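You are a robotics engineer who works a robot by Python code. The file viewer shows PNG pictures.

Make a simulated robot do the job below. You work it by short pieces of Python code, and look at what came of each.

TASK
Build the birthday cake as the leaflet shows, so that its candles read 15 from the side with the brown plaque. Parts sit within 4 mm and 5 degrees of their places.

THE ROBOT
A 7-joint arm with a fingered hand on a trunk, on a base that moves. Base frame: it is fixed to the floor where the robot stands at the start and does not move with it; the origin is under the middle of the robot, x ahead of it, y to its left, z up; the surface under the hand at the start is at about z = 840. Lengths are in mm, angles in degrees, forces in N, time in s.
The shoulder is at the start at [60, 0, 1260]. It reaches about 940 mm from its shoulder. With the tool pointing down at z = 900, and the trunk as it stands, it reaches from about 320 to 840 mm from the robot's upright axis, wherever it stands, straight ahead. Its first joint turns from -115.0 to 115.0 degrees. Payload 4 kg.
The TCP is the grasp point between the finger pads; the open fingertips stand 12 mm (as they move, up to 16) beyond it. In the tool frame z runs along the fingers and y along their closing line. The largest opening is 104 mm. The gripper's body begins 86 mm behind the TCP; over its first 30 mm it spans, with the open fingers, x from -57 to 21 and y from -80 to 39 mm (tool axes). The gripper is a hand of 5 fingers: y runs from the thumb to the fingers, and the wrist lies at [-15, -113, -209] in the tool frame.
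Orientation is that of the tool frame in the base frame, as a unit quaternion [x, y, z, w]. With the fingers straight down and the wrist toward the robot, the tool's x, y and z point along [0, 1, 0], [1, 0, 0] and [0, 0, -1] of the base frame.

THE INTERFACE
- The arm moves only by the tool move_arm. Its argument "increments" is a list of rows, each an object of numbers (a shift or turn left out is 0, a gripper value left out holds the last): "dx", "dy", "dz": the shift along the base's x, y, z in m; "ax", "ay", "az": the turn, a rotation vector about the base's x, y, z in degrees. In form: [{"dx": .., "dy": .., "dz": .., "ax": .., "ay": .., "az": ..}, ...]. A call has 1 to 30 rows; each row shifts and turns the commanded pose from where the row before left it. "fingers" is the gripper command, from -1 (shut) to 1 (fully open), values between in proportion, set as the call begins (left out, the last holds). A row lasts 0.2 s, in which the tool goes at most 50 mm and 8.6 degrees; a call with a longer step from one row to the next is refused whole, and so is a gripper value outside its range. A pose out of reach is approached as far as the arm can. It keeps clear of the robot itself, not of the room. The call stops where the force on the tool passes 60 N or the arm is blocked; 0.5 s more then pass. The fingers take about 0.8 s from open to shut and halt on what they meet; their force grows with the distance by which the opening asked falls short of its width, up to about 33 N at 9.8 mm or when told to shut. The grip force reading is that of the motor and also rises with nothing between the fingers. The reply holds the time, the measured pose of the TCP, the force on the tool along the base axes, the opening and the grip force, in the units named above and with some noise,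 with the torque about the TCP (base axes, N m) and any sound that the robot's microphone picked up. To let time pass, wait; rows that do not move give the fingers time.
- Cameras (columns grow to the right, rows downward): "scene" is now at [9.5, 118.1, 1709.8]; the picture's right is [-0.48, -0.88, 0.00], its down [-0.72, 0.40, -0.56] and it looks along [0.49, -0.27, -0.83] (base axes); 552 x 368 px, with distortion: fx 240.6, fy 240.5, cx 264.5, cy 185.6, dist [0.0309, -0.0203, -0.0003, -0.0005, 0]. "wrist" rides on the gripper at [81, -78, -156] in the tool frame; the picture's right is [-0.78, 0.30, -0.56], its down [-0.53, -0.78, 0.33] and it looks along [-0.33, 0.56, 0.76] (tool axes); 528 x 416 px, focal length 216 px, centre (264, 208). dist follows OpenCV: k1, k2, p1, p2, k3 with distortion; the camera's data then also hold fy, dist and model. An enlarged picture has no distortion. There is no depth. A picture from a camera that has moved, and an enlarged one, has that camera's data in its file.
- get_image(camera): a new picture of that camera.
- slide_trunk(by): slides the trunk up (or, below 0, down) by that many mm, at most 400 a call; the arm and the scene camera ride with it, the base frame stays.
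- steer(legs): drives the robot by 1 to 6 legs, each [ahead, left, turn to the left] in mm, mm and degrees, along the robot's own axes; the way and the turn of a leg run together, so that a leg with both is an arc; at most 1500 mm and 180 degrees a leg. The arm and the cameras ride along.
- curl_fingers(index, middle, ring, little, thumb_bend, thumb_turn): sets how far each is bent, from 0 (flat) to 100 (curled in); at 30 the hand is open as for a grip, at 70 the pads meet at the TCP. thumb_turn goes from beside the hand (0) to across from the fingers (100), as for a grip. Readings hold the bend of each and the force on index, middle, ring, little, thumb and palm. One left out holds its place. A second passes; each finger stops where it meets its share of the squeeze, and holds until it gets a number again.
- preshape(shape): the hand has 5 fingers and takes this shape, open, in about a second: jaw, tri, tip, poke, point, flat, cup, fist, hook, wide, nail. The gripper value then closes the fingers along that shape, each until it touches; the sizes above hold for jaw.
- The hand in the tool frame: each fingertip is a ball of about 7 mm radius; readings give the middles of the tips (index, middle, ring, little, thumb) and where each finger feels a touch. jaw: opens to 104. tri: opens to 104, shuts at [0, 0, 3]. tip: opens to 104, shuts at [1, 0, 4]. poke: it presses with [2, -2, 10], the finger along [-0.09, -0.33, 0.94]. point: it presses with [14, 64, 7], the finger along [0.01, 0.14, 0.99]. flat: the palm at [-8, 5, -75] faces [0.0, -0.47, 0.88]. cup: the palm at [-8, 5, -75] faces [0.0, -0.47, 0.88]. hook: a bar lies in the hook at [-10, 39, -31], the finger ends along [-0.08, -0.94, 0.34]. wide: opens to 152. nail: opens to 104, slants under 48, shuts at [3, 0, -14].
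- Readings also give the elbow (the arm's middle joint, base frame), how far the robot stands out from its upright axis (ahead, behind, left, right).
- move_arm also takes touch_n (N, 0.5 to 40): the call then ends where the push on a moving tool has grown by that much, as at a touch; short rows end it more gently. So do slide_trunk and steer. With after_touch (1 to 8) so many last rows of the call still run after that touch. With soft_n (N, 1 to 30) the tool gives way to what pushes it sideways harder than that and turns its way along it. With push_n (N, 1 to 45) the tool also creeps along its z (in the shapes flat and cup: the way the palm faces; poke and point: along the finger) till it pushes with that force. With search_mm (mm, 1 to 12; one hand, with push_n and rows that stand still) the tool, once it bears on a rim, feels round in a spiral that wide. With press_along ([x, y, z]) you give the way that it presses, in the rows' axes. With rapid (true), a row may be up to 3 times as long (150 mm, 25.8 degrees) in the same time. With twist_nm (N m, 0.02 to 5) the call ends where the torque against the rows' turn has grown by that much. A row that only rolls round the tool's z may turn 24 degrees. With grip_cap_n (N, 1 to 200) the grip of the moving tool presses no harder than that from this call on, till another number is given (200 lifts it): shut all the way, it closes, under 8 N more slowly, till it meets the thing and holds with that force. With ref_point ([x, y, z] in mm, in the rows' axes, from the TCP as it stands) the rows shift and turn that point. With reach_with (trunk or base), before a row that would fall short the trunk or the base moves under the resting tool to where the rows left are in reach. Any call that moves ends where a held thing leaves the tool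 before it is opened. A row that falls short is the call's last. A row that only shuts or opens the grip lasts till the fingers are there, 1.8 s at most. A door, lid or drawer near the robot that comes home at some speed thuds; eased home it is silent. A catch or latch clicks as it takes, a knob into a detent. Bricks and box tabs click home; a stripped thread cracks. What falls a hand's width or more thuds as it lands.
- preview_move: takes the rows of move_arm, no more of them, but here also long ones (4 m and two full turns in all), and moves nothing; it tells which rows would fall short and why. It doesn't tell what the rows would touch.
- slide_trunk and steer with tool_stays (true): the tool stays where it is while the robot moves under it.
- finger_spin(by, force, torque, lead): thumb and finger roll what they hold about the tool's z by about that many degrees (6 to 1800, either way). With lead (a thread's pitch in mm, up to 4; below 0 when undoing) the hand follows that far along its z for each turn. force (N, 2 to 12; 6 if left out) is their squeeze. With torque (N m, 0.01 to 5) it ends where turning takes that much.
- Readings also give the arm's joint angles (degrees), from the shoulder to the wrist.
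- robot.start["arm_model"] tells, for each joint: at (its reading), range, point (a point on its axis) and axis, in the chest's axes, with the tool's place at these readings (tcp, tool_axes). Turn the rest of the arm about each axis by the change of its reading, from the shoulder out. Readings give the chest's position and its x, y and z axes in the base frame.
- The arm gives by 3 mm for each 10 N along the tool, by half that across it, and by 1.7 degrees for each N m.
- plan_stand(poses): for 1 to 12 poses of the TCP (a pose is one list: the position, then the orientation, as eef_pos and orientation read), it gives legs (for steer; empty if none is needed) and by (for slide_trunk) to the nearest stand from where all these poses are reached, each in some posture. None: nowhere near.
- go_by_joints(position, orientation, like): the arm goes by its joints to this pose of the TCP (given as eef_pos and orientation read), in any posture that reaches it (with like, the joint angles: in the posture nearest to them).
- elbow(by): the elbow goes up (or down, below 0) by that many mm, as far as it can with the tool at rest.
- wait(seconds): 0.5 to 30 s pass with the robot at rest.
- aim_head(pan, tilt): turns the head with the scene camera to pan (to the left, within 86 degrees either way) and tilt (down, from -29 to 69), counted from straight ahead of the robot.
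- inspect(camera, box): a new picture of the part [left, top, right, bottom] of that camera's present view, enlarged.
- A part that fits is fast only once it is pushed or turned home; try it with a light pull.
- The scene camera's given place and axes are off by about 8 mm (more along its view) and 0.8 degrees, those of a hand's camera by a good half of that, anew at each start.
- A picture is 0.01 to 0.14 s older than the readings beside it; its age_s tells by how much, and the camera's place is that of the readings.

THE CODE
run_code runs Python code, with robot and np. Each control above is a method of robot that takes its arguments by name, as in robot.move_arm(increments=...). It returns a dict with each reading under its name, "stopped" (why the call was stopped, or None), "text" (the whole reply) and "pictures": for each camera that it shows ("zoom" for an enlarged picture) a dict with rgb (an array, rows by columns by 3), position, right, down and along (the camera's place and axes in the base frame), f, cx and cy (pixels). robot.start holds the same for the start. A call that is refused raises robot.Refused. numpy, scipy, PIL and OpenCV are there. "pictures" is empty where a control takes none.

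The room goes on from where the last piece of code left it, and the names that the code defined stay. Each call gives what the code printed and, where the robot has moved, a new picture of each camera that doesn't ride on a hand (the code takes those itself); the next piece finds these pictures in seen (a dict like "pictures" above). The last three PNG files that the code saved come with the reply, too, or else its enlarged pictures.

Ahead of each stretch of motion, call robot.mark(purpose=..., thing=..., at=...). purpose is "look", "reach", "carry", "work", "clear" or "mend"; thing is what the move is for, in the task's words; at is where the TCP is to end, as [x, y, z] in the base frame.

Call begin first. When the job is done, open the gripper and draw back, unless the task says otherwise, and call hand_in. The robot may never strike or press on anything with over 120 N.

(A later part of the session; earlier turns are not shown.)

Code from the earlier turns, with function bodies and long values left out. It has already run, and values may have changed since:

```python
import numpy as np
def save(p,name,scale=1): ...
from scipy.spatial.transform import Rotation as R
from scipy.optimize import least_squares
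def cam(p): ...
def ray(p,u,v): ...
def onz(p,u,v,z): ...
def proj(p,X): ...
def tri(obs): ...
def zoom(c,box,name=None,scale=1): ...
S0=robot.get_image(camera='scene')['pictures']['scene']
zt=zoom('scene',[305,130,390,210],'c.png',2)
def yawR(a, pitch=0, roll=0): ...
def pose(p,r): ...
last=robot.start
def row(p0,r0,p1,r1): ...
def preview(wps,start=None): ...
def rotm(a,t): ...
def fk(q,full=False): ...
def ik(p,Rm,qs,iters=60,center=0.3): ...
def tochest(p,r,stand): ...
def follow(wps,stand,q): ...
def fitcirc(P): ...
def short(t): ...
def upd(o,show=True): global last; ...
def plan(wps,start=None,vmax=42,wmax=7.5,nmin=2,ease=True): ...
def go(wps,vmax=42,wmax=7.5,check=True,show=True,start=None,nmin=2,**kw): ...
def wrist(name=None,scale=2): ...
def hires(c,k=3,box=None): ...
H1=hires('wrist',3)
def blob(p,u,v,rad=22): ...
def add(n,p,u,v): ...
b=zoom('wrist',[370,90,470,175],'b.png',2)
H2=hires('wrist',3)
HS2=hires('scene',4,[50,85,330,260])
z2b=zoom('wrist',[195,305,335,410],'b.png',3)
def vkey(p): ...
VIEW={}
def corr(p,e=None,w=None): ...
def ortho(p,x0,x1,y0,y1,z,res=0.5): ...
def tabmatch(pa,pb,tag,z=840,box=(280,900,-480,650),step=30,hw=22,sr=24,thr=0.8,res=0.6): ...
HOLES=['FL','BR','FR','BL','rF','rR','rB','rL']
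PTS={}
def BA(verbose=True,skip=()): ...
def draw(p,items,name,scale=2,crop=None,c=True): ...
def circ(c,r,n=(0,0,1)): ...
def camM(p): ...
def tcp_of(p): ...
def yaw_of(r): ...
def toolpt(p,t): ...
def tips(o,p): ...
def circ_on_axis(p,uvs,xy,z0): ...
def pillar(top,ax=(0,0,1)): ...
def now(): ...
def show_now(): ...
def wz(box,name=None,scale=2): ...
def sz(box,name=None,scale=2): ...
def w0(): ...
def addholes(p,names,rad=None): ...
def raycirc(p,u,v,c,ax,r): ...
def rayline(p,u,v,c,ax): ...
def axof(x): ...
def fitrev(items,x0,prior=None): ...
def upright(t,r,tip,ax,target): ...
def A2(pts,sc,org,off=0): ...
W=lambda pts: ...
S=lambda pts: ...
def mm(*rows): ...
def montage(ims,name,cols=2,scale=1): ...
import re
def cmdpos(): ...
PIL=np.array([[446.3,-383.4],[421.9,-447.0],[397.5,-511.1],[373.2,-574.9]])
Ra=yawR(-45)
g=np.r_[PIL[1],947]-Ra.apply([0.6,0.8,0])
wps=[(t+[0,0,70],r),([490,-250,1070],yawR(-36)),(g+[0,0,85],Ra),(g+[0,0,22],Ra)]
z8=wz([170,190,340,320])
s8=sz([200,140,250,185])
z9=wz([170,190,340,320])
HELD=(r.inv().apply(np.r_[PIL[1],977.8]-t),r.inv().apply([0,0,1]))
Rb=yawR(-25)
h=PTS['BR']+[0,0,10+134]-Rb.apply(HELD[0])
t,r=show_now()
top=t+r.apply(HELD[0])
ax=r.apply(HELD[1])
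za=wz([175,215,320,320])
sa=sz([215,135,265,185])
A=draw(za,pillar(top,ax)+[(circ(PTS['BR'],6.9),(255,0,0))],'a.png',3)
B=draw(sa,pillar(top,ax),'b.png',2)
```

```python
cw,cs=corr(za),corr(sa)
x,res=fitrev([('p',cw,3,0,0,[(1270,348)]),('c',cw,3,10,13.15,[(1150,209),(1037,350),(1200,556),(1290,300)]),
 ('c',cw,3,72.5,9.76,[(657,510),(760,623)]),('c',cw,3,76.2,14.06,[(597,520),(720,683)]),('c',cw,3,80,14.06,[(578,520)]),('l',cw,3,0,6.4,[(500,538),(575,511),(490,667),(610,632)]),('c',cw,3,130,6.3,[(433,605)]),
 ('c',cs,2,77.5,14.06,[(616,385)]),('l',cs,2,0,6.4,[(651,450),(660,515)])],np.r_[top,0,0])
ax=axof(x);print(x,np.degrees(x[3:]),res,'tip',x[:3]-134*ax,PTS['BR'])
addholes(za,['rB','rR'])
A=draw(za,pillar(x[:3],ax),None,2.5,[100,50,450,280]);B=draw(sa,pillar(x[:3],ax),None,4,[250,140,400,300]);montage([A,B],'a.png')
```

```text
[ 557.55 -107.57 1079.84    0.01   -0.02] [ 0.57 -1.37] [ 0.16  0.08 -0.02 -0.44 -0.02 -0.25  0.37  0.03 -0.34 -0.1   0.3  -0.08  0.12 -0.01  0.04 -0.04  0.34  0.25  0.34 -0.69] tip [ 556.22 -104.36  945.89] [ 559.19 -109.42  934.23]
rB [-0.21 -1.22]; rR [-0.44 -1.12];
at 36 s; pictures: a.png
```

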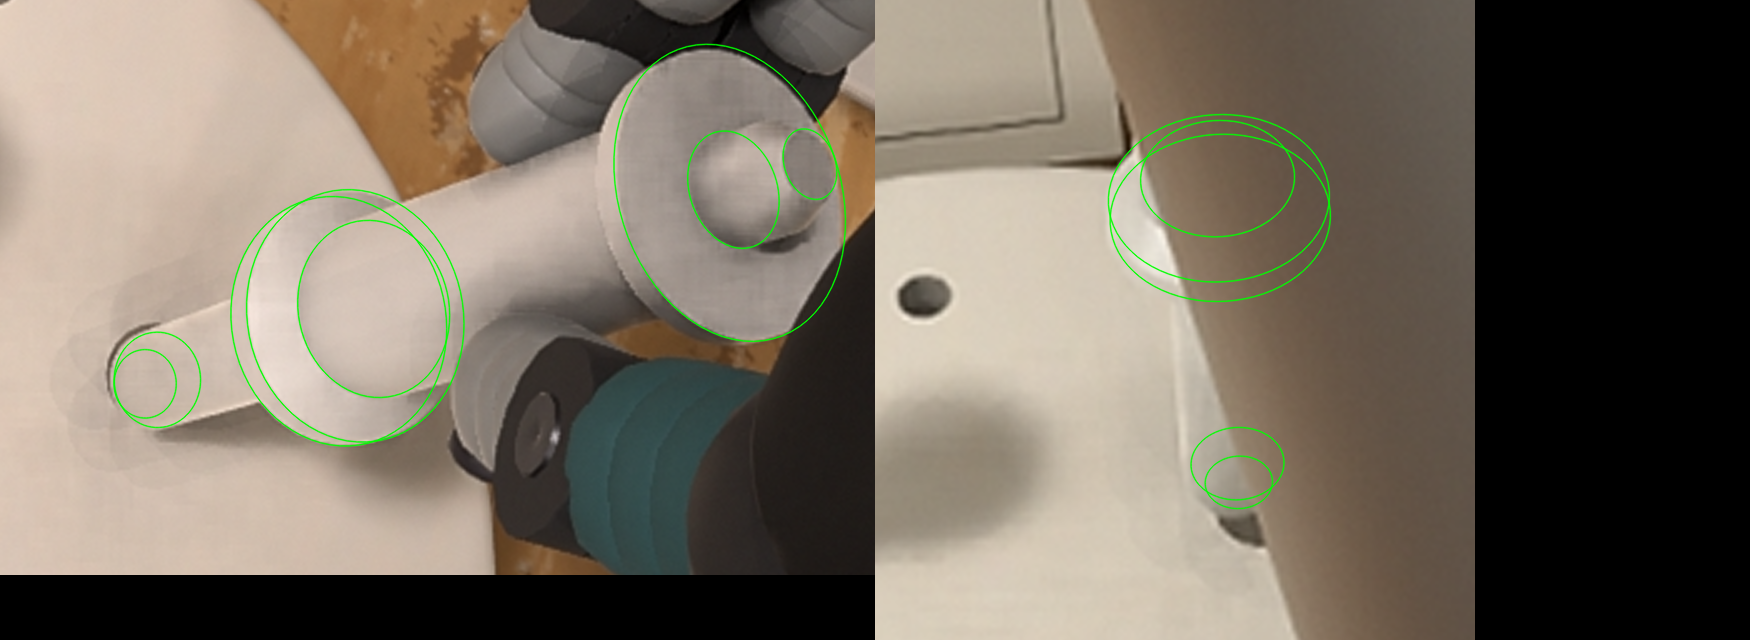

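```python
Hx=hires('wrist',3,[60,120,330,400])
addholes(Hx,['FL','FR','rF','rL']); addholes(sa,['rB','rL'])
tabmatch(HS2,Hx,'sx'); tabmatch(H1,za,'1a',step=15)
BA(False); print(VIEW[vkey(za)])
for n in HOLES: print(n,PTS[n],end=' ')
cw,cs=corr(za),corr(sa)
x,res=fitrev([('p',cw,3,0,0,[(1270,348)]),('c',cw,3,10,13.15,[(1150,209),(1037,350),(1200,556),(1290,300)]),
 ('c',cw,3,72.5,9.76,[(657,510),(760,623)]),('c',cw,3,76.2,14.06,[(597,520),(720,683)]),('c',cw,3,80,14.06,[(578,520)]),('l',cw,3,0,6.4,[(500,538),(575,511),(490,667),(610,632)]),
 ('c',cs,2,77.5,14.06,[(616,385)]),('l',cs,2,0,6.4,[(651,450),(660,515)])],np.r_[top,0,0])
ax=axof(x);print();print(x,np.degrees(x[3:]),res,'tip',x[:3]-134*ax,PTS['BR'])
```

```text
FL [-0.13 -0.96]; FR [-0.32 -0.99]; rF [-0.24 -0.9 ]; rL [ 0.03 -1.09]; 
rB [ 0.07 -0.01]; rL [-0.01  0.02]; 
sx 25 [-0.09 -0.95]
1a 3 [-0.54 -1.02]
wrist [-4.98 -3.86 -3.15  0.18  0.08  0.22] +- [0.42 0.42 1.29 0.06 0.06 0.06]
scene [ 0.04  3.04 -0.2  -0.23 -0.56 -0.01] +- [0.96 1.03 1.04 0.06 0.07 0.06]
table z 838.84 cake z 934.11 [1.26 1.19] median res 0.06
[-0.42 -0.12 -0.15  0.05 -0.06 -0.01]
FL [507.23  -2.4  934.11] BR [ 559.3  -109.58  934.11] FR [479.72 -81.99 934.11] BL [586.81 -29.94 934.1 ] rF [451.87 -27.8  934.1 ] rR [ 505.12 -137.52  934.11] rB [614.79 -84.3  934.1 ] rL [561.47  25.45 934.1 ] 
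[ 558.07 -107.44 1078.67    0.01   -0.02] [ 0.5  -1.17] [-0.07  0.03 -0.04 -0.32 -0.14 -0.2   0.55  0.34 -0.24  0.25  0.48  0.3   0.25  0.11  0.02 -0.05  0.06  0.19 -0.75] tip [ 556.91 -104.71  944.7 ] [ 559.3  -109.58  934.11]
at 36 s; pictures: 254_zoom.png, 255_zoom.png, 256_zoom.png
```

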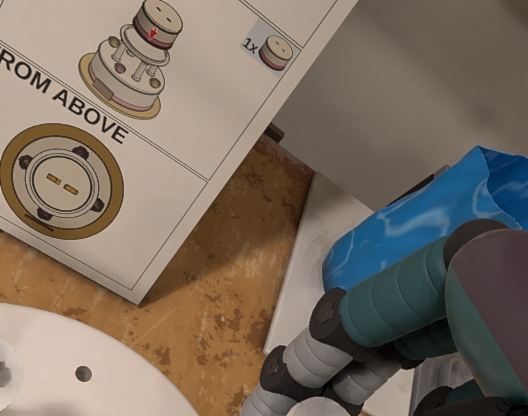

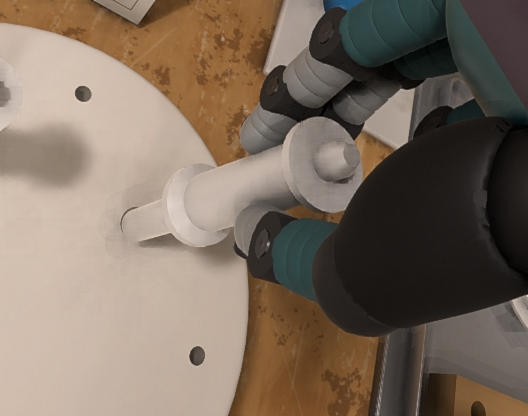

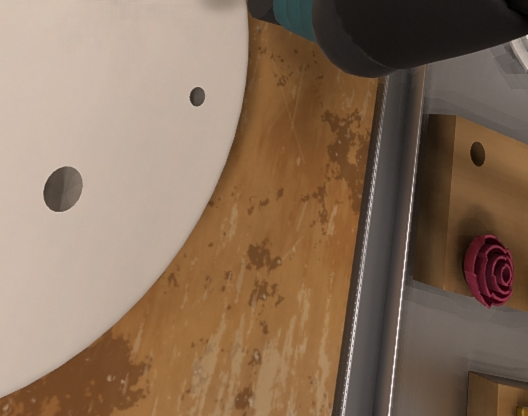

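```python
robot.mark(purpose='carry',thing='pillar',at=[558.5,-111,981.])
upd(robot.move_arm(increments=mm((1.4,-3,-1.5),(1.0,-1.9,-2.5),(0,0,-3),(0,0,-4),(0,0,-5),(0,0,-5),(-0.5,1,-5),(-0.4,1,-5),*[(0,0,-5)]*6,(0,0,-3),(0,0,-2),(0,0,-2)),touch_n=4))
t,r=show_now()
z7=wz([170,200,330,320]); s7=sz([215,140,265,185])
top=PTS['BR']+[0,0,81]
A=draw(z7,pillar(top),None,2);B=draw(s7,pillar(top),None,3,[150,50,420,330]);montage([A,B],'a.png')
```

```text
t 40.6 stop stopped in row 17: the force on the tool changed by as much as was asked; the commanded pose now lies on the row's line, as far along as the tool got pos [559.0, -110.8, 982.8] yaw -25.2 z-axis [-0.  0. -1.] F [0.3, 0.8, 0.5] T [0.0, 0.01, -0.01] w 10.9 gf 6.8 ff [3.7, 3.0, 0.1, 0.1, 5.7, 0.0] q [ 17.  45.   7. 110.  47. -16. -38.]
    touch [[6.2, 8.4, 4.8], [-6.6, 6.7, 4.9], None, None, [0.5, -9.6, 3.4]]
now [ 559.25 -110.91  982.03] yaw -25.37 tilt [-0.16  0.09]
at 41 s; pictures: scene, a.png
```

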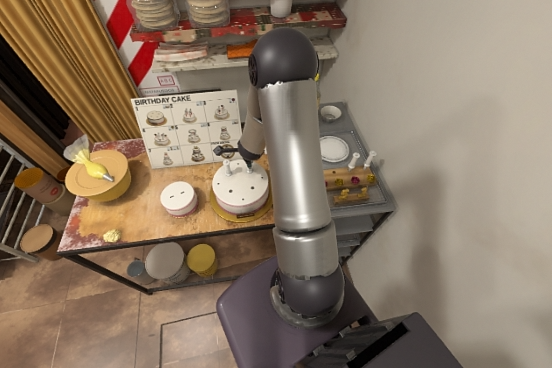

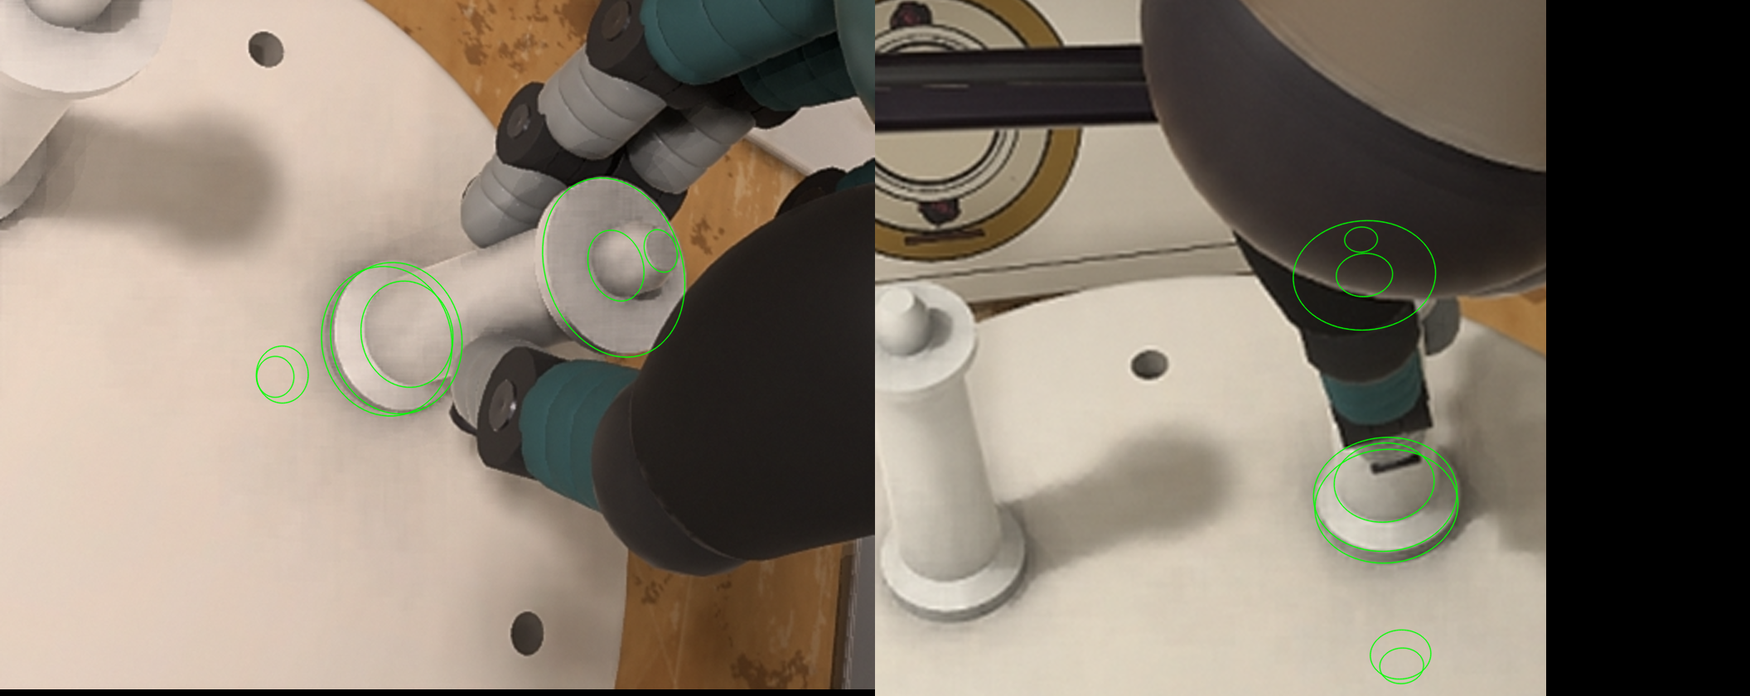

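```python
def release_go(wps,fingers,vmax=42,wmax=7.5):
    rows=[dict()]+plan(wps,vmax=vmax,wmax=wmax); assert len(rows)<=30,len(rows)
    t=robot.preview_move(increments=rows)['text']
    if 'every row is in reach' not in t: print('NOT MOVED',t); raise RuntimeError('preview')
    return upd(robot.move_arm(increments=rows,fingers=fingers))
Ra=yawR(-48); g=np.r_[PIL[2],947]-Ra.apply([0.6,0.2,0])
wps=[(t+[0,0,70],r),([470,-320,1070],yawR(-40)),(g+[0,0,85],Ra),(g+[0,0,22],Ra)]
print(short(robot.preview_move(increments=plan(wps))['text']))
robot.mark(purpose='clear',thing='pillar',at=[float(x) for x in t+[0,0,70]])
upd(robot.move_arm(increments=[dict()],fingers=0.05))
robot.mark(purpose='reach',thing='pillar',at=[float(x) for x in g])
go(wps); t,r=show_now(); print('cmd',cmdpos(),'aim',g)
z8=wz([170,190,340,320]); s8=sz([205,140,275,200])
A=draw(z8,pillar(np.r_[PIL[2],977.8])+tips(last,z8),None,2);B=draw(s8,pillar(top),None,2);montage([A,B],'a.png')
```

```text
every row is in reach
t 42.4 stop None pos [559.0, -110.9, 982.8] yaw -25.2 z-axis [-0.  0. -1.] F [0.7, -0.4, 0.3] T [-0.01, -0.02, 0.0] w 54.4 gf 0.0 ff [0.1, 0.1, 0.1, 0.0, 0.0, 0.0] q [ 17.  45.   7. 110.  47. -16. -38.]
t 46.8 stop None pos [395.7, -511.3, 969.2] yaw -47.7 z-axis [ 0. -0. -1.] F [0.5, -0.5, 0.9] T [0.03, 0.03, 0.02] w 54.4 gf 0.0 ff [0.0, 0.0, 0.0, 0.0, 0.0, 0.1] q [ 68.  56.  11.  87.  46.   2. -62.]
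now [ 395.28 -510.92  969.55] yaw -47.87 tilt [0.15 0.07]
cmd [ 397.42 -510.51  968.87] aim [ 396.92 -511.35  947.  ]
at 47 s; pictures: scene, a.png
```

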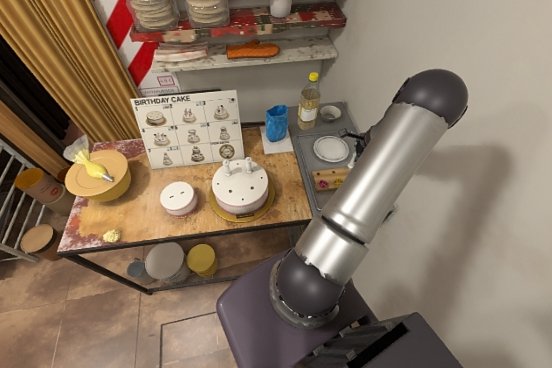

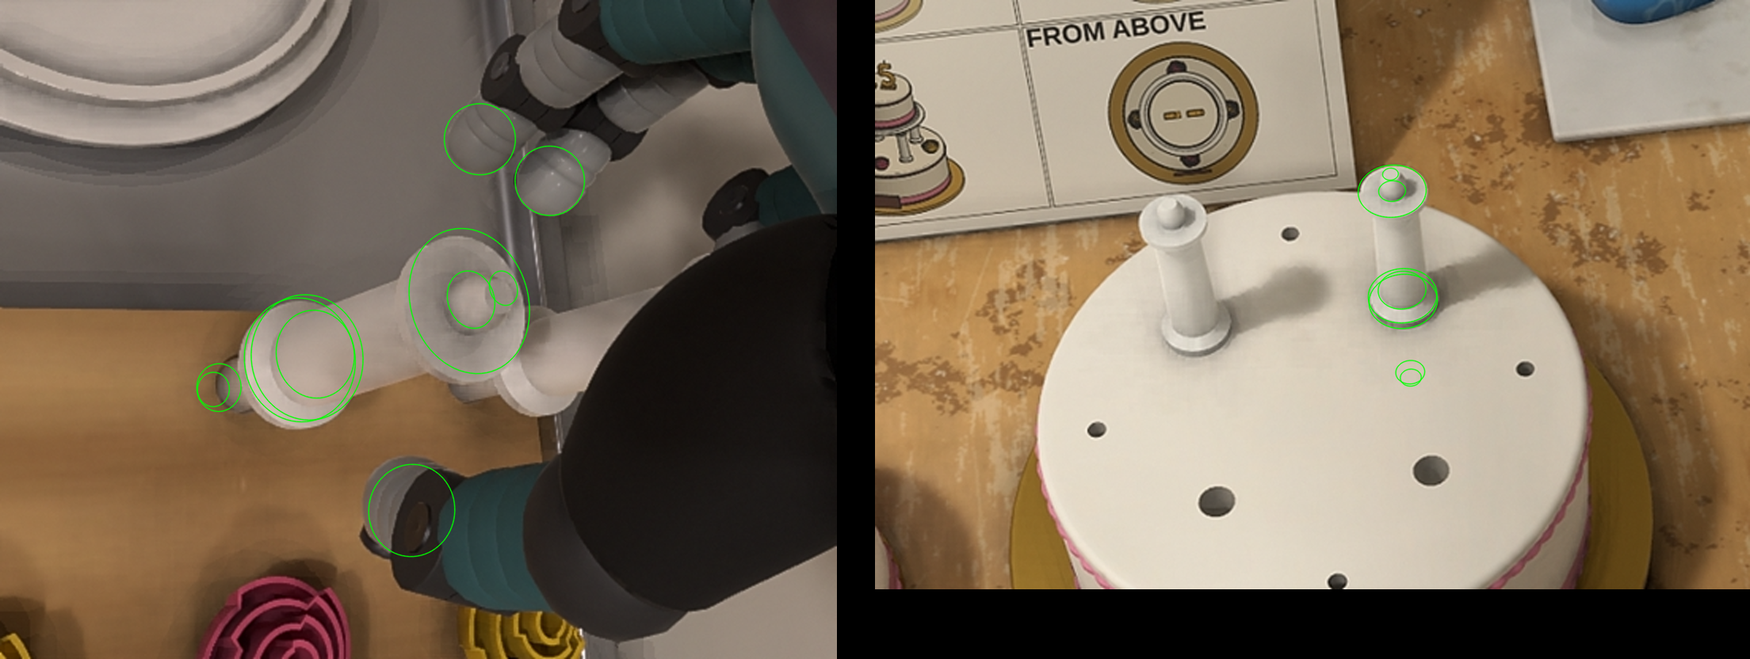

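```python
H8=hires('wrist',3); save(H8,'b.png')
P3=np.array([396.6,-510.1]); g=np.r_[P3,947]-Ra.apply([0.5,0.0,0])
go([(g,Ra)],vmax=14); show_now()
upd(robot.move_arm(increments=[dict()],fingers=-0.84)); t,r=show_now(); print(last['fingertips'],last['bend'])
z9=wz([170,190,340,320]); draw(z9,pillar(np.r_[P3,977.8])+tips(last,z9),'a.png',2);
```

```text
t 48.0 stop None pos [397.6, -508.8, 946.5] yaw -47.7 z-axis [ 0.  0. -1.] F [-0.2, 0.7, -0.5] T [0.03, 0.0, 0.01] w 54.4 gf 0.0 ff [0.0, 0.0, 0.0, 0.0, 0.1, 0.1] q [ 70.  60.  14.  86.  44.  -1. -63.]
now [ 397.6  -509.38  946.84] yaw -47.80 tilt [0.15 0.13]
t 49.7 stop None pos [397.6, -509.1, 946.5] yaw -47.7 z-axis [ 0. -0. -1.] F [-0.6, -0.2, -0.7] T [-0.03, 0.0, 0.0] w 11.5 gf 14.6 ff [8.9, 9.2, 0.0, 0.1, 13.8, 0.0] q [ 70.  60.  14.  86.  44.  -1. -63.]
    touch [[5.8, 7.2, 3.8], [-4.2, 7.7, 3.1], None, None, [-1.4, -8.7, 3.6]]
now [ 397.57 -509.76  946.86] yaw -47.81 tilt [0.18 0.06]
[[9.1, 10.6, 4.3], [-8.5, 10.9, 4.2], [-25.1, -7.5, -60.1], [-35.7, -7.4, -66.2], [0.3, -14.5, 1.6]] [67.0, 67.0, 98.0, 99.0, 64.0, 100.0]
at 50 s; pictures: scene, b.png, a.png
```

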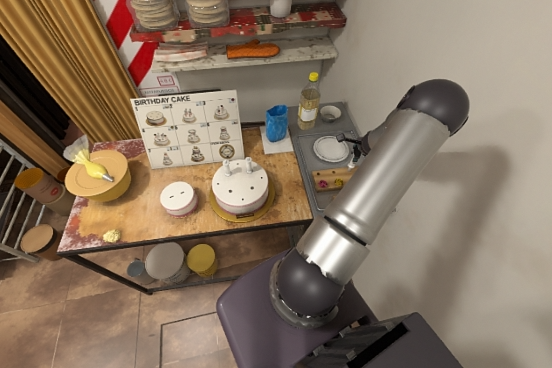

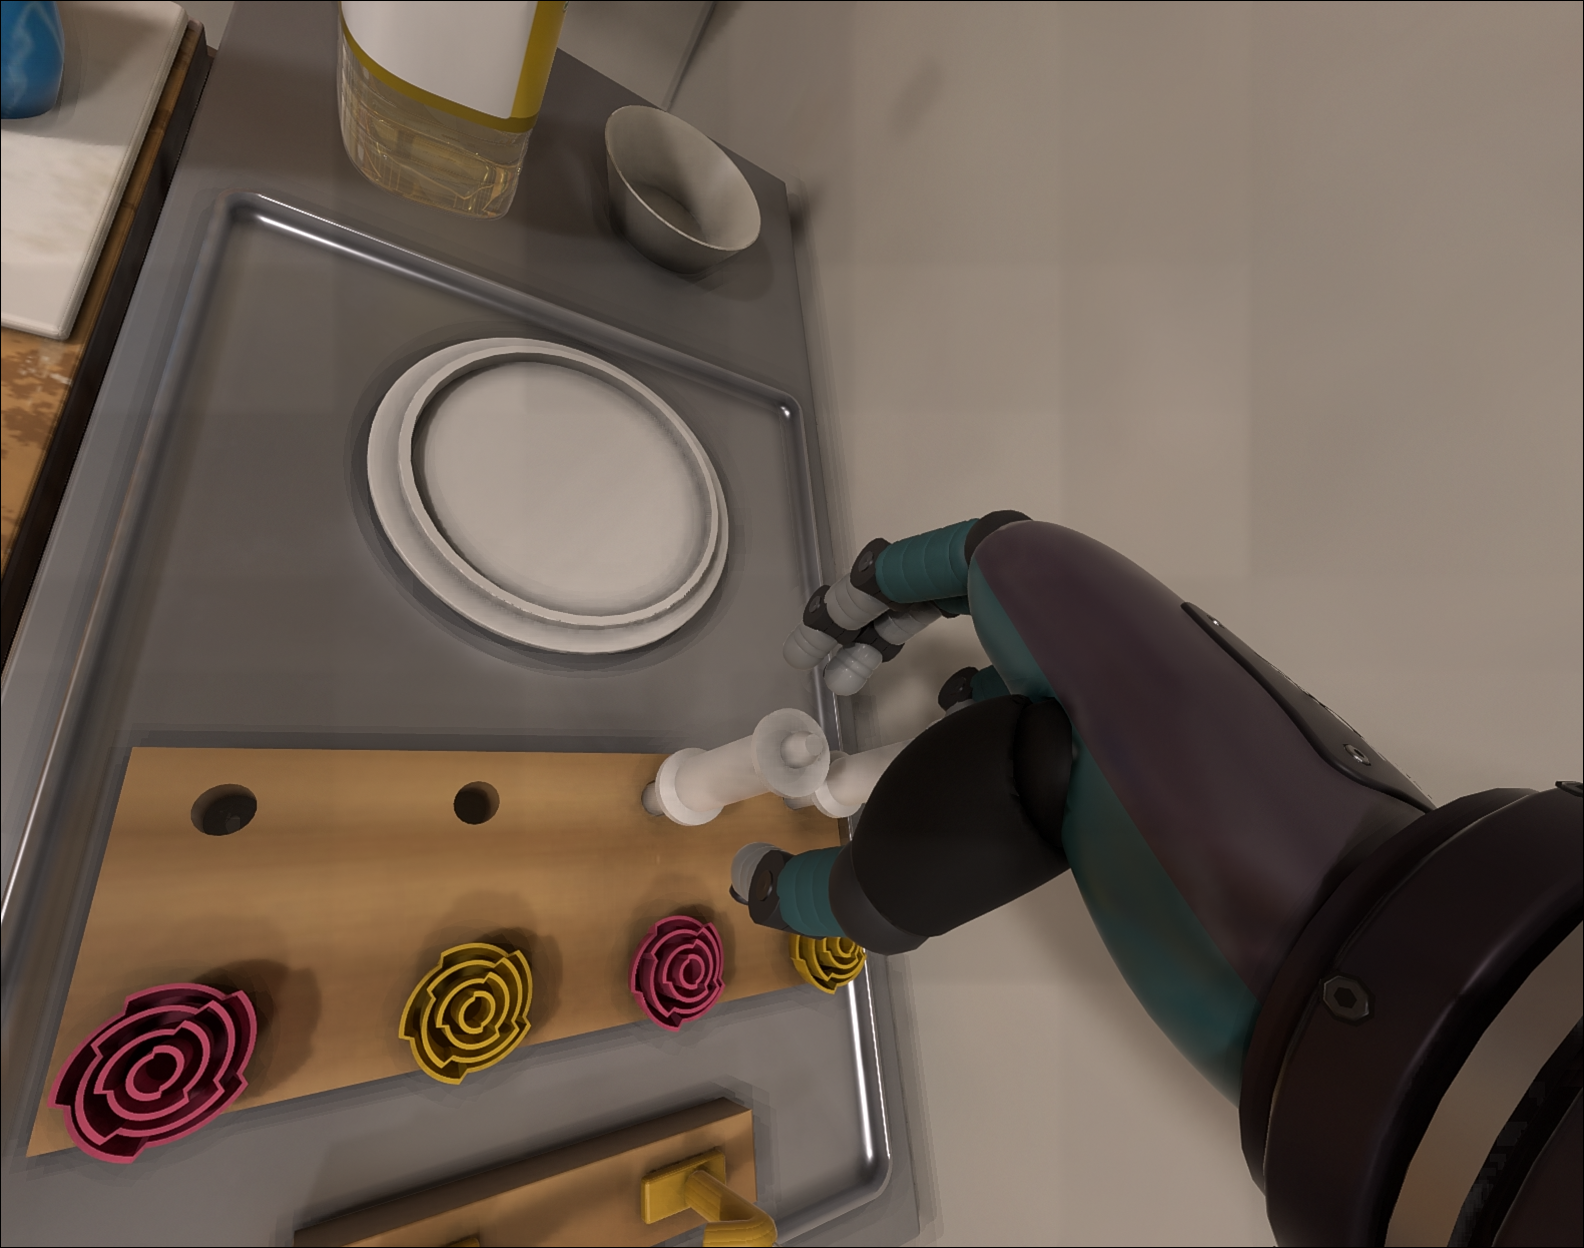

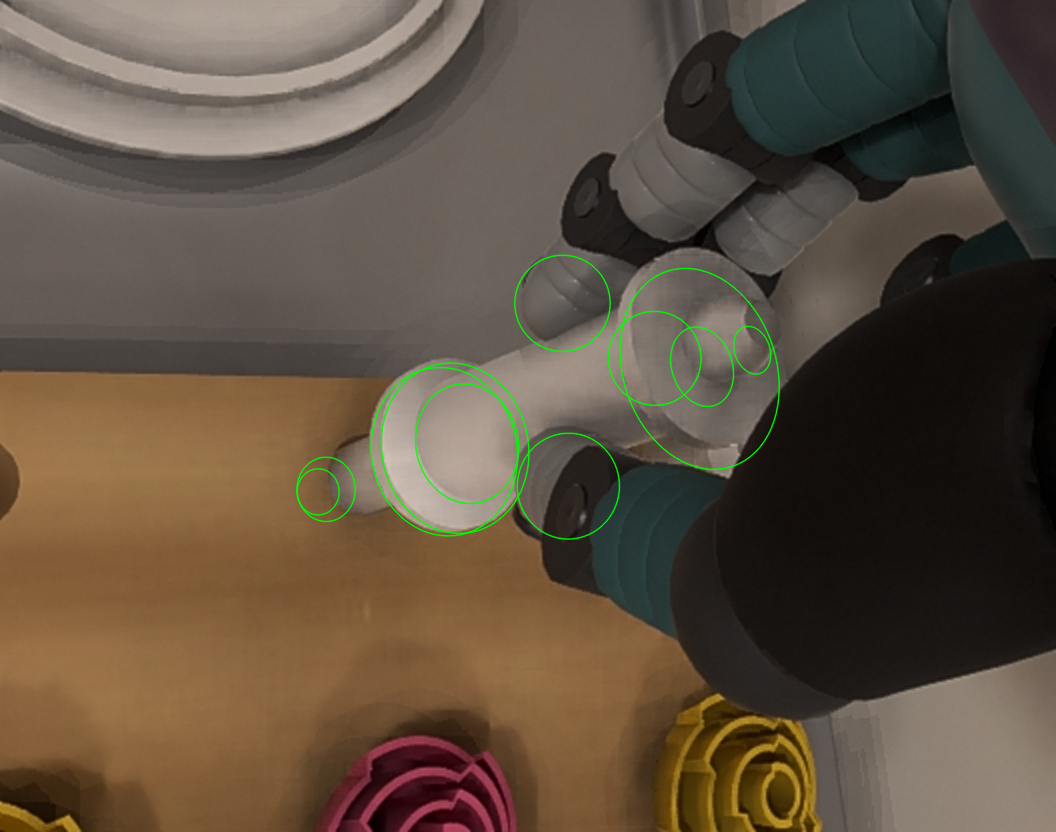

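```python
HELD=(np.array([0.5,2.0,-31.0]),np.array([-0.008,0.02,-1.0]))
Rb=yawR(-25); h=PTS['FL']+[0,0,10]-Rb.apply(HELD[0]-134*HELD[1])
robot.mark(purpose='carry',thing='pillar',at=[float(h[0]),float(h[1]),982.])
go([(t+[0,0,58],r),([425,-430,1075],yawR(-45)),(h+[-8,-22,28],Rb),(h,Rb)])
t,r=show_now(); print('cmd',cmdpos(),h,last['fingertips'])
top=t+r.apply(HELD[0]);ax=r.apply(HELD[1])
za=wz([175,215,320,320]); sa=sz([205,150,255,200])
A=draw(za,pillar(top,ax)+[(circ(PTS['FL'],6.9),(255,0,0))],'a.png',3);B=draw(sa,pillar(top,ax),'b.png',2)
```

```text
t 54.5 stop None pos [508.3, -4.7, 1047.4] yaw -25.2 z-axis [ 0.  0. -1.] F [-0.4, -0.8, -0.8] T [0.0, 0.02, -0.02] w 11.5 gf 11.6 ff [6.9, 6.4, 0.1, 0.0, 10.3, 0.1] q [ -5.  29.   0. 122.  75. -18. -50.]
    touch [[5.7, 7.0, 3.9], [-6.4, 7.8, 3.8], None, None, [-1.2, -9.7, 2.7]]
now [ 508.08   -4.17 1048.13] yaw -25.10 tilt [-0.03 -0.03]
cmd [ 507.66   -3.82 1047.27] [ 507.18   -4.11 1047.11] [[9.1, 10.6, 4.3], [-9.2, 11.5, 2.6], [-25.4, -3.2, -65.5], [-36.4, -6.3, -70.3], [-1.3, -13.2, 2.3]]
at 55 s; pictures: scene, a.png, b.png
```

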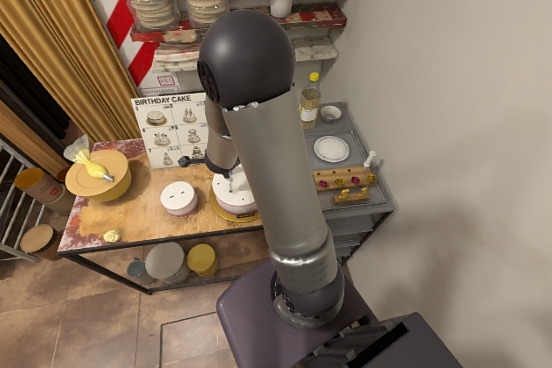

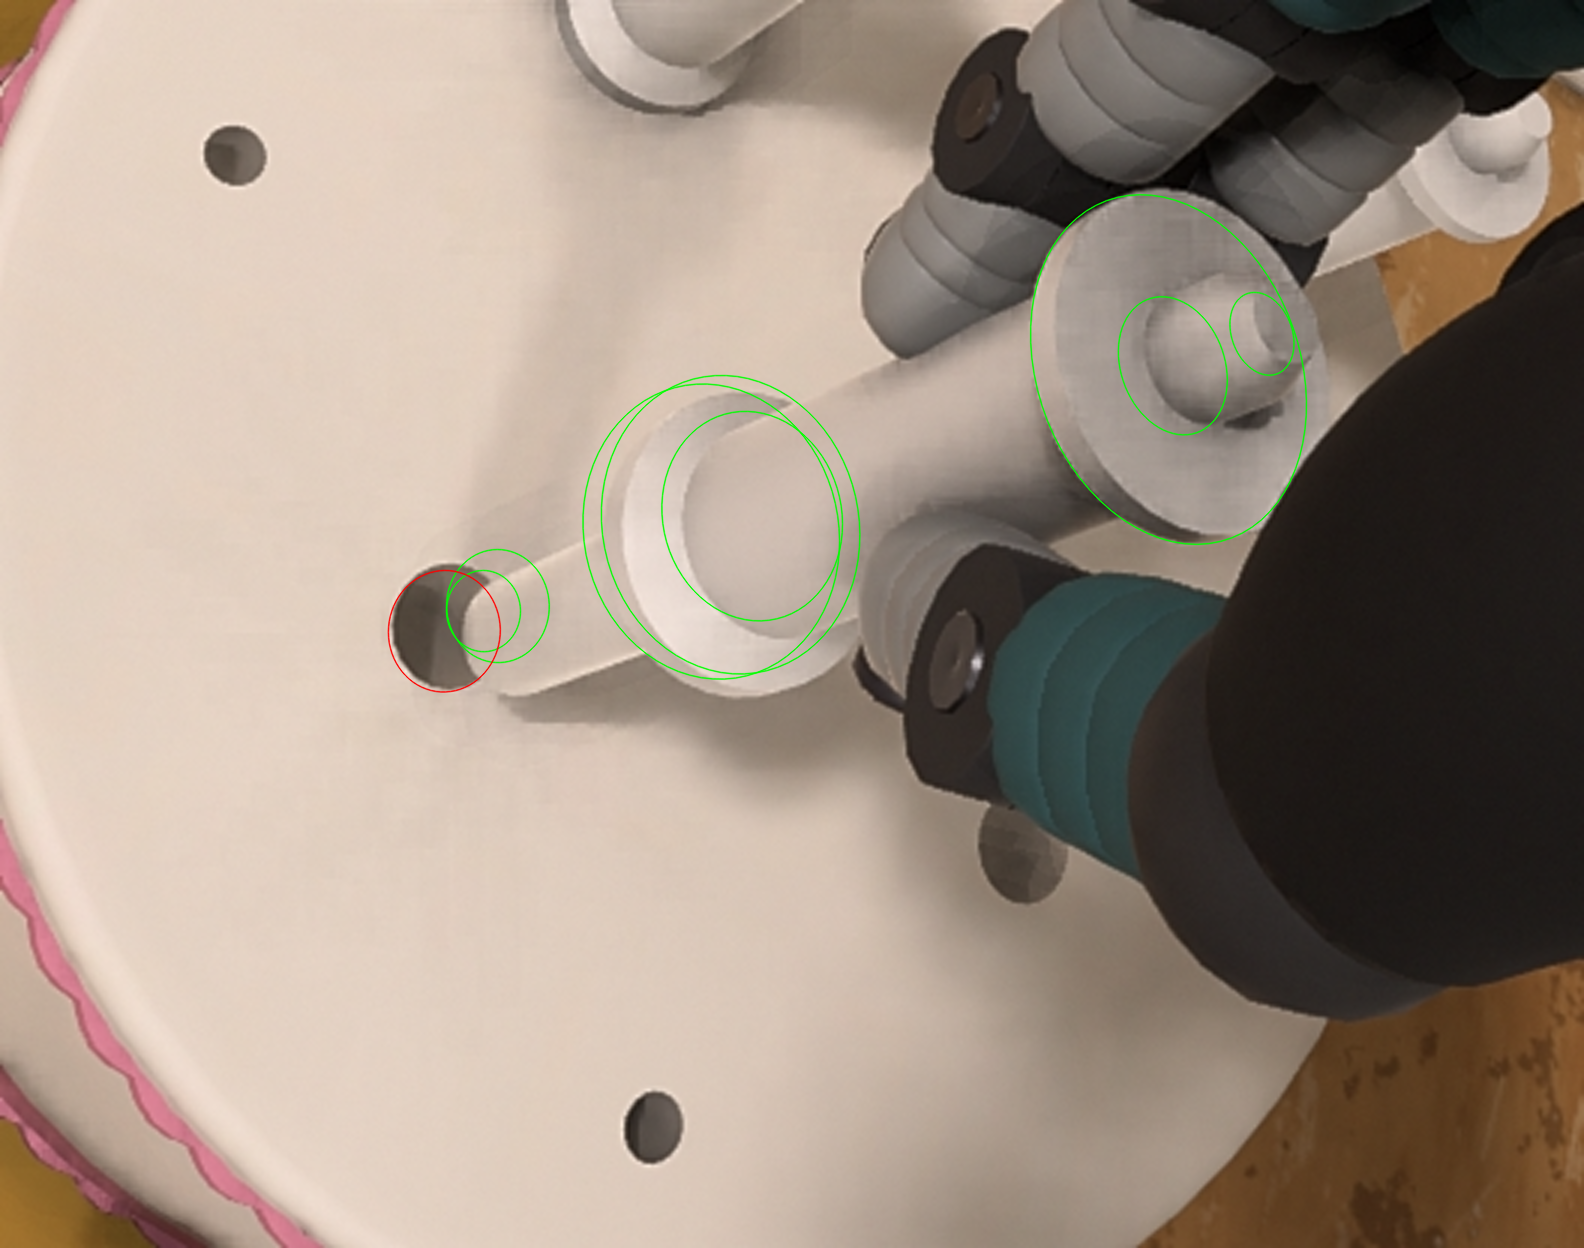

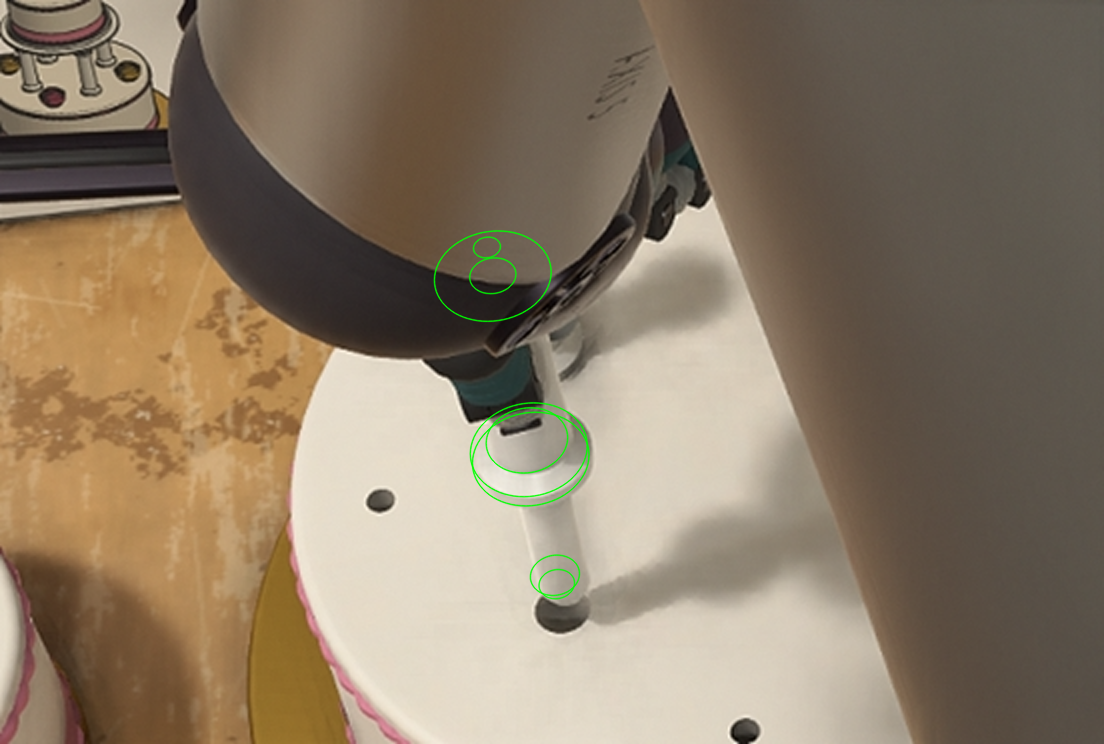

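```python
def localize(items,sv=(0.6,0.12)):
    """items: (picture,name or (X,u,v)); all of one view"""
    ob=[]
    for p,n in items:
        q=corr(p,w=np.zeros(6))
        if isinstance(n,str):
            X=PTS[n]; uv=proj(q,X)[0]; rr=(7 if n[0] in 'FB' else 3.5 if n[0]=='r' else 9)*q['f']/((X-q['position'])@q['along'])
            c,_=blob(p,*uv,rr*1.5+6)
        else: X,c=n[0],n[1:]
        ob.append((p,np.array(X),c))
    def f(w):
        r=[]
        for p,X,c in ob:
            o,d=ray(corr(p,w=w),*c); r+=list(np.cross(X-o,d)/0.12)
        return np.r_[r,w[:3]/sv[0],w[3:]/sv[1]]
    e0=np.linalg.norm(f(np.zeros(6))[:-6].reshape(-1,3),axis=1)*0.12
    s=least_squares(f,np.zeros(6),loss='soft_l1',f_scale=2); VIEW[vkey(items[0][0])]=s.x
    print('view',s.x,'before',e0,'after',np.linalg.norm(s.fun[:-6].reshape(-1,3),axis=1)*0.12)
localize([(za,'rL'),(za,'rF')]); localize([(sa,'rL'),(sa,'rF')])
cw,cs=corr(za),corr(sa)
x,res=fitrev([('p',cw,3,0,0,[(1285,327)]),('c',cw,3,10,13.15,[(1160,187),(1054,330),(1215,537),(1328,390)]),
 ('c',cw,3,72.5,9.76,[(682,525),(790,637)]),('c',cw,3,76.2,14.06,[(622,530),(750,696),(745,393)]),('l',cw,3,0,6.4,[(520,572),(595,536),(530,693),(640,655)]),('c',cw,3,131,6.2,[(463,635)]),
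 ('c',cs,2,77.5,14.06,[(474,455),(593,452)]),('l',cs,2,0,6.4,[(525,520),(538,575),(575,510),(588,580)])],np.r_[top,0,0])
ax=axof(x);print(x,np.degrees(x[3:]),res,'tip',x[:3]-134*ax-PTS['FL'],'grip',x[:3]-34*ax-PTS['FL'])
A=draw(za,pillar(x[:3],ax),None,2.5,[100,50,450,280]);B=draw(sa,pillar(x[:3],ax),None,4,[200,170,350,330]);montage([A,B],'a.png')
```

```text
view [-0.37  0.34  0.37 -0.04 -0.06  0.  ] before [0.76 0.69] after [0.05 0.05]
view [ 0.06  0.01 -0.07  0.    0.01 -0.01] before [0.12 0.18] after [0.03 0.03]
[ 510.06   -4.48 1080.8     0.04   -0.01] [ 2.56 -0.33] [ 0.04  0.18 -0.15  0.18 -0.2  -0.17 -0.22  0.04 -0.07 -0.04  0.34 -0.07 -0.07  0.1  -0.12  0.04  0.08  0.55  0.05 -0.5  -0.42  0.15 -0.49] tip [-3.15 -1.31 12.82] grip [  1.31  -1.88 112.72]
at 55 s; pictures: a.png
```

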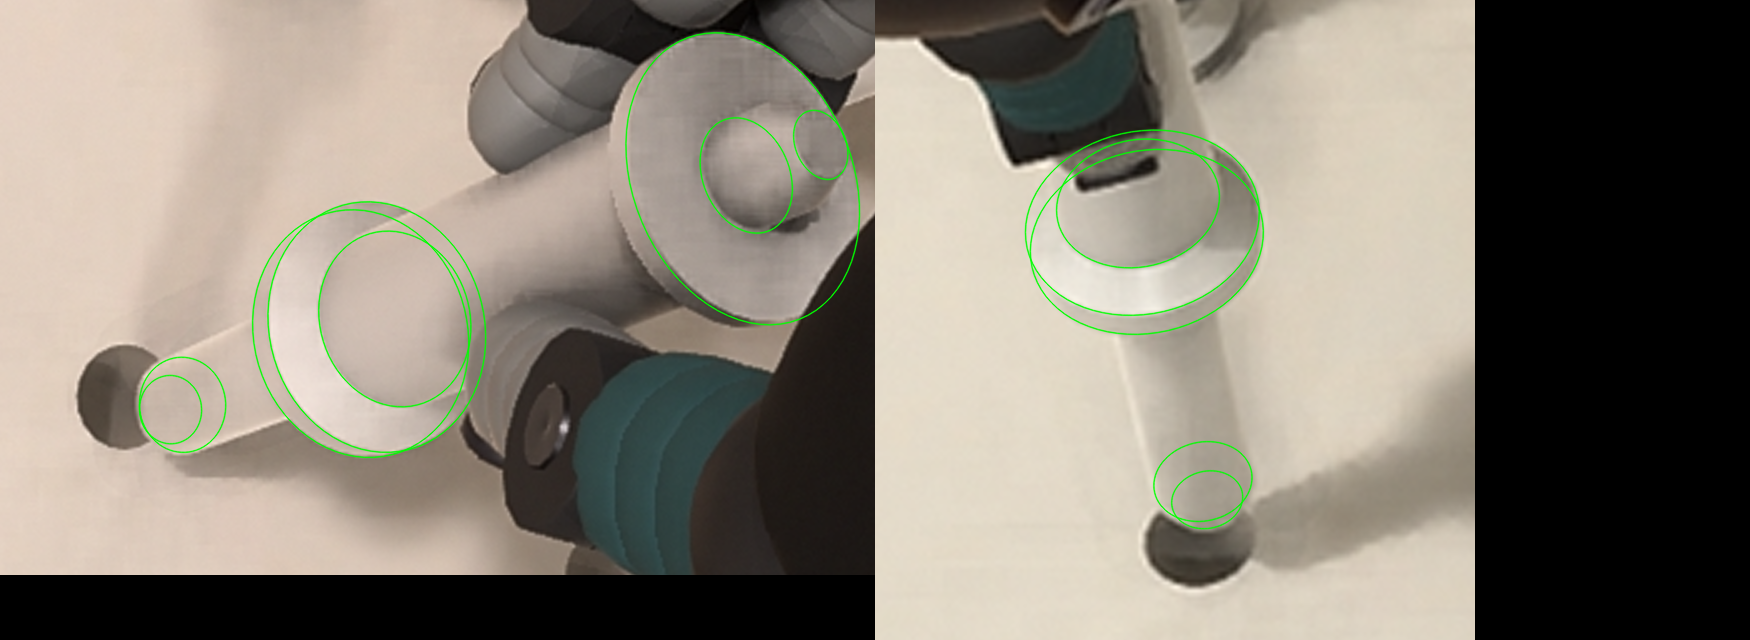

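```python
def insert(tip,ax,hole,depth,touch=5,clear=3.5,extra=5,step=5,**kw):
    t,r=now(); tn,rn=upright(t,r,tip,ax,hole+[0,0,clear])
    rv=(rn*r.inv()).as_rotvec(); rows=[];p0,r0=t,r
    n=max(3,int(np.ceil(np.linalg.norm(tn-t)/4.5)))
    for s in np.arange(1,n+1)/n:
        sx=min(1,s*n/(n-1)); rs=R.from_rotvec(rv*sx)*r
        p=t+(tn-t)*[sx,sx,s]; rows.append(row(p0,r0,p,rs)); p0,r0=p,rs
    L=clear+depth-3; dz=[3,3]; rest=L-6; k=max(1,int(np.ceil(rest/step))); dz+=[rest/k]*k+[2]*int(np.ceil((3+extra)/2))
    rows+=mm(*[(0,0,-d) for d in dz]); assert len(rows)<=30
    print('expected end z',tn[2]-clear-depth)
    return upd(robot.move_arm(increments=rows,touch_n=touch,**kw))
robot.mark(purpose='carry',thing='pillar',at=[507,-3,982.])
insert(x[:3]-134*ax,ax,PTS['FL'],53,touch=6)
t,r=show_now()
z7=wz([170,200,330,320]); s7=sz([205,150,255,200])
top=PTS['FL']+[0,0,81]
A=draw(z7,pillar(top),None,2);B=draw(s7,pillar(top),None,3,[150,50,420,350]);montage([A,B],'a.png')
```

```text
expected end z 982.3862637748002
t 58.9 stop stopped in row 19: the force on the tool changed by as much as was asked; the commanded pose now lies on the row's line, as far along as the tool got pos [505.8, -2.2, 980.7] yaw -25.1 z-axis [ 0.04 -0.01 -1.  ] F [-0.8, 0.4, 0.7] T [0.02, 0.04, -0.01] w 12.0 gf 12.1 ff [7.7, 6.5, 0.0, 0.0, 10.8, 0.0] q [  1.  42.   8. 122.  49. -30. -24.]
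    touch [[5.9, 6.6, 2.4], [-5.2, 8.1, 3.9], None, None, [-1.3, -9.2, 3.4]]
now [507.55  -2.42 982.29] yaw -25.12 tilt [ 2.42 -0.65]
at 59 s; pictures: scene, a.png
```

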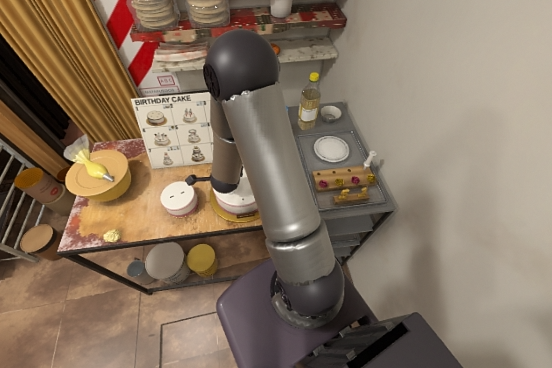

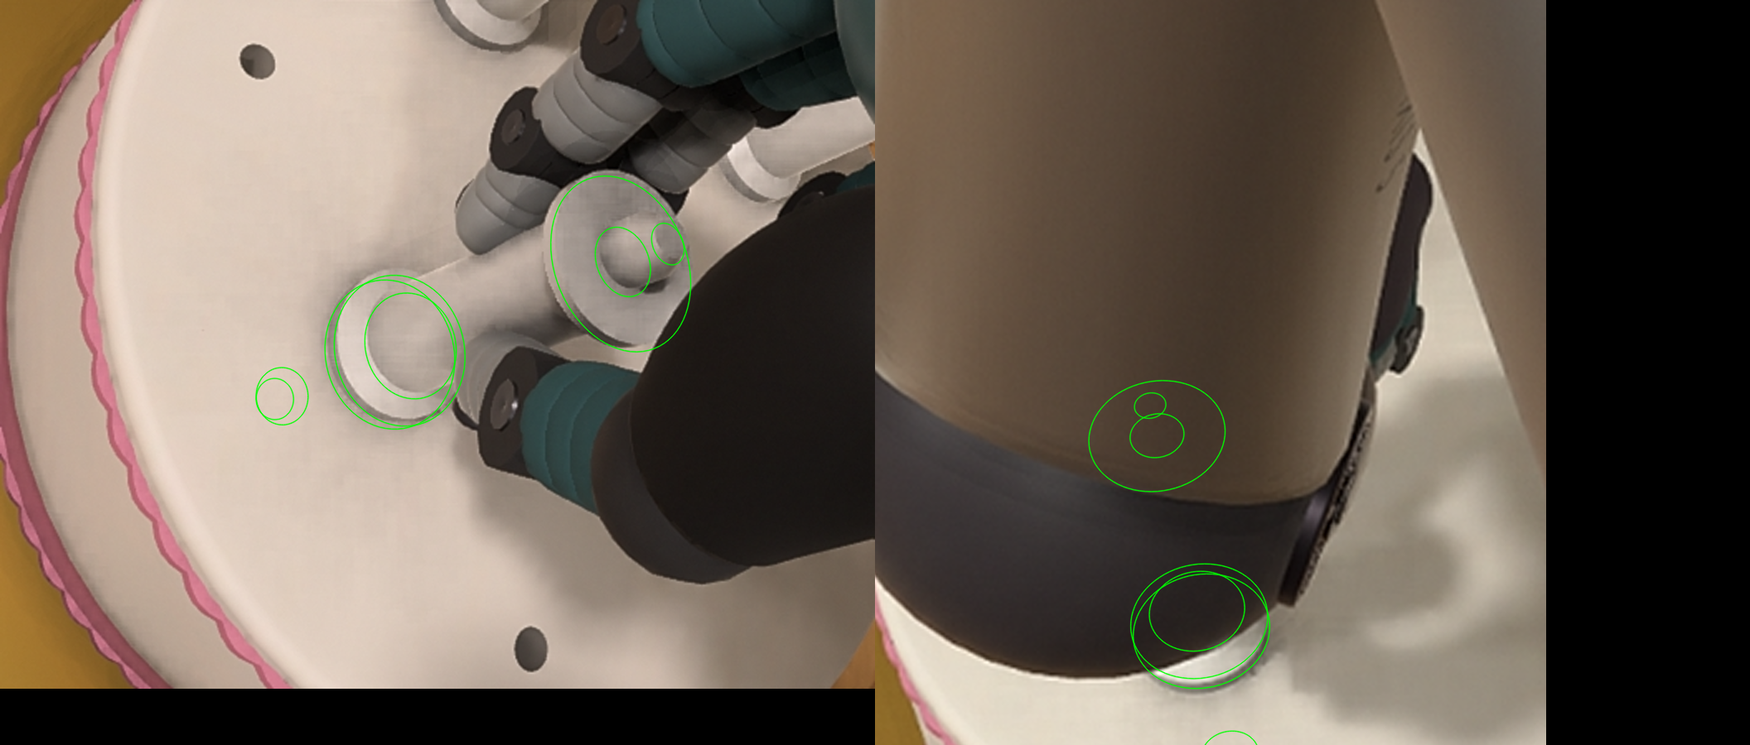

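```python
c8,c2,cb,c0=corr(H8),corr(H2),corr(b),corr(S0)
print('cart back corner',tri([(c8,786,183),(c2,874,322)]))
print('cart front corner',tri([(corr(z2b),1507/3,952/3),(corr(zt),997/2,708/2)]))
for (u,v),(s,t_) in [((392,628),(386,432)),((368,370),(308,295)),((869,394),(455,152))]:
    print('shelf',tri([(cb,u/2,v/2),(c0,290+s/8,t_/8)]))
print('shelf2',tri([(cb,343/2,653/2),(c2,938,72)]))
print('wall spot',tri([(c8,918,95),(c2,992,285)]))
print([onz(c8,u,v,839) for u,v in [(786,183),(918,1230),(812,400)]])
```

```text
cart back corner (array([ 814.47, -815.93,  837.39]), [0.17, 0.17])
cart front corner (array([ 174.22, -565.06,  847.43]), [3.62, 3.62])
shelf (array([1024.83, -906.73,  982.73]), [0.35, 0.35])
shelf (array([1204.05, -970.81,  988.18]), [1.64, 1.64])
shelf (array([1018.31, -899.99, 1160.35]), [0.54, 0.54])
shelf2 (array([1022.7 , -903.03,  962.38]), [0.18, 0.18])
wall spot (array([ 743.73, -798.25,  967.36]), [0.62, 0.62])
[array([ 811.96, -813.28,  839.  ]), array([ 169.97, -565.71,  839.  ]), array([ 605.37, -732.27,  839.  ])]
at 59 s; pictures: none, as the robot has not moved
```

```python
NW=np.array([-0.360,-0.933,0]); WALL=476
P4=np.array([372.3,-574.0])
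for a,ro in ((-30,0),(-33,0),(-35,-8),(-35,8),(-105,0)):
    Ra=yawR(a,0,ro); g=np.r_[P4,947]-Ra.apply([0.5,0.2,0])
    wps=[(t+[0,0,70],r),([440,-330,1070],yawR((a-25)/2-5)),(g+[4,10,85],Ra),(g+[0,0,22],Ra),(g,Ra)]
    box=np.array([[-57,39,-86],[-57,39,-116],[-57,-80,-116],[-53,35,-35],[-18,57,-45],[-58,-113,-209],[20,57,-45]])
    print(a,ro,short(preview(wps)),np.round(WALL-(g+Ra.apply(box))@NW))
```

```text
-30 0 every row is in reach [12. 12. 30. 16. 47. 34. 85.]
-33 0 every row is in reach [10. 10. 35. 15. 45. 41. 82.]
-35 -8 every row is in reach [22. 26. 54. 19. 49. 74. 86.]
-35 8 every row is in reach [-2. -6. 23. 10. 37. 17. 74.]
-105 0 every row is in reach [ 30.  30. 148.  34.  16. 181.  20.]
at 59 s; pictures: scene
```

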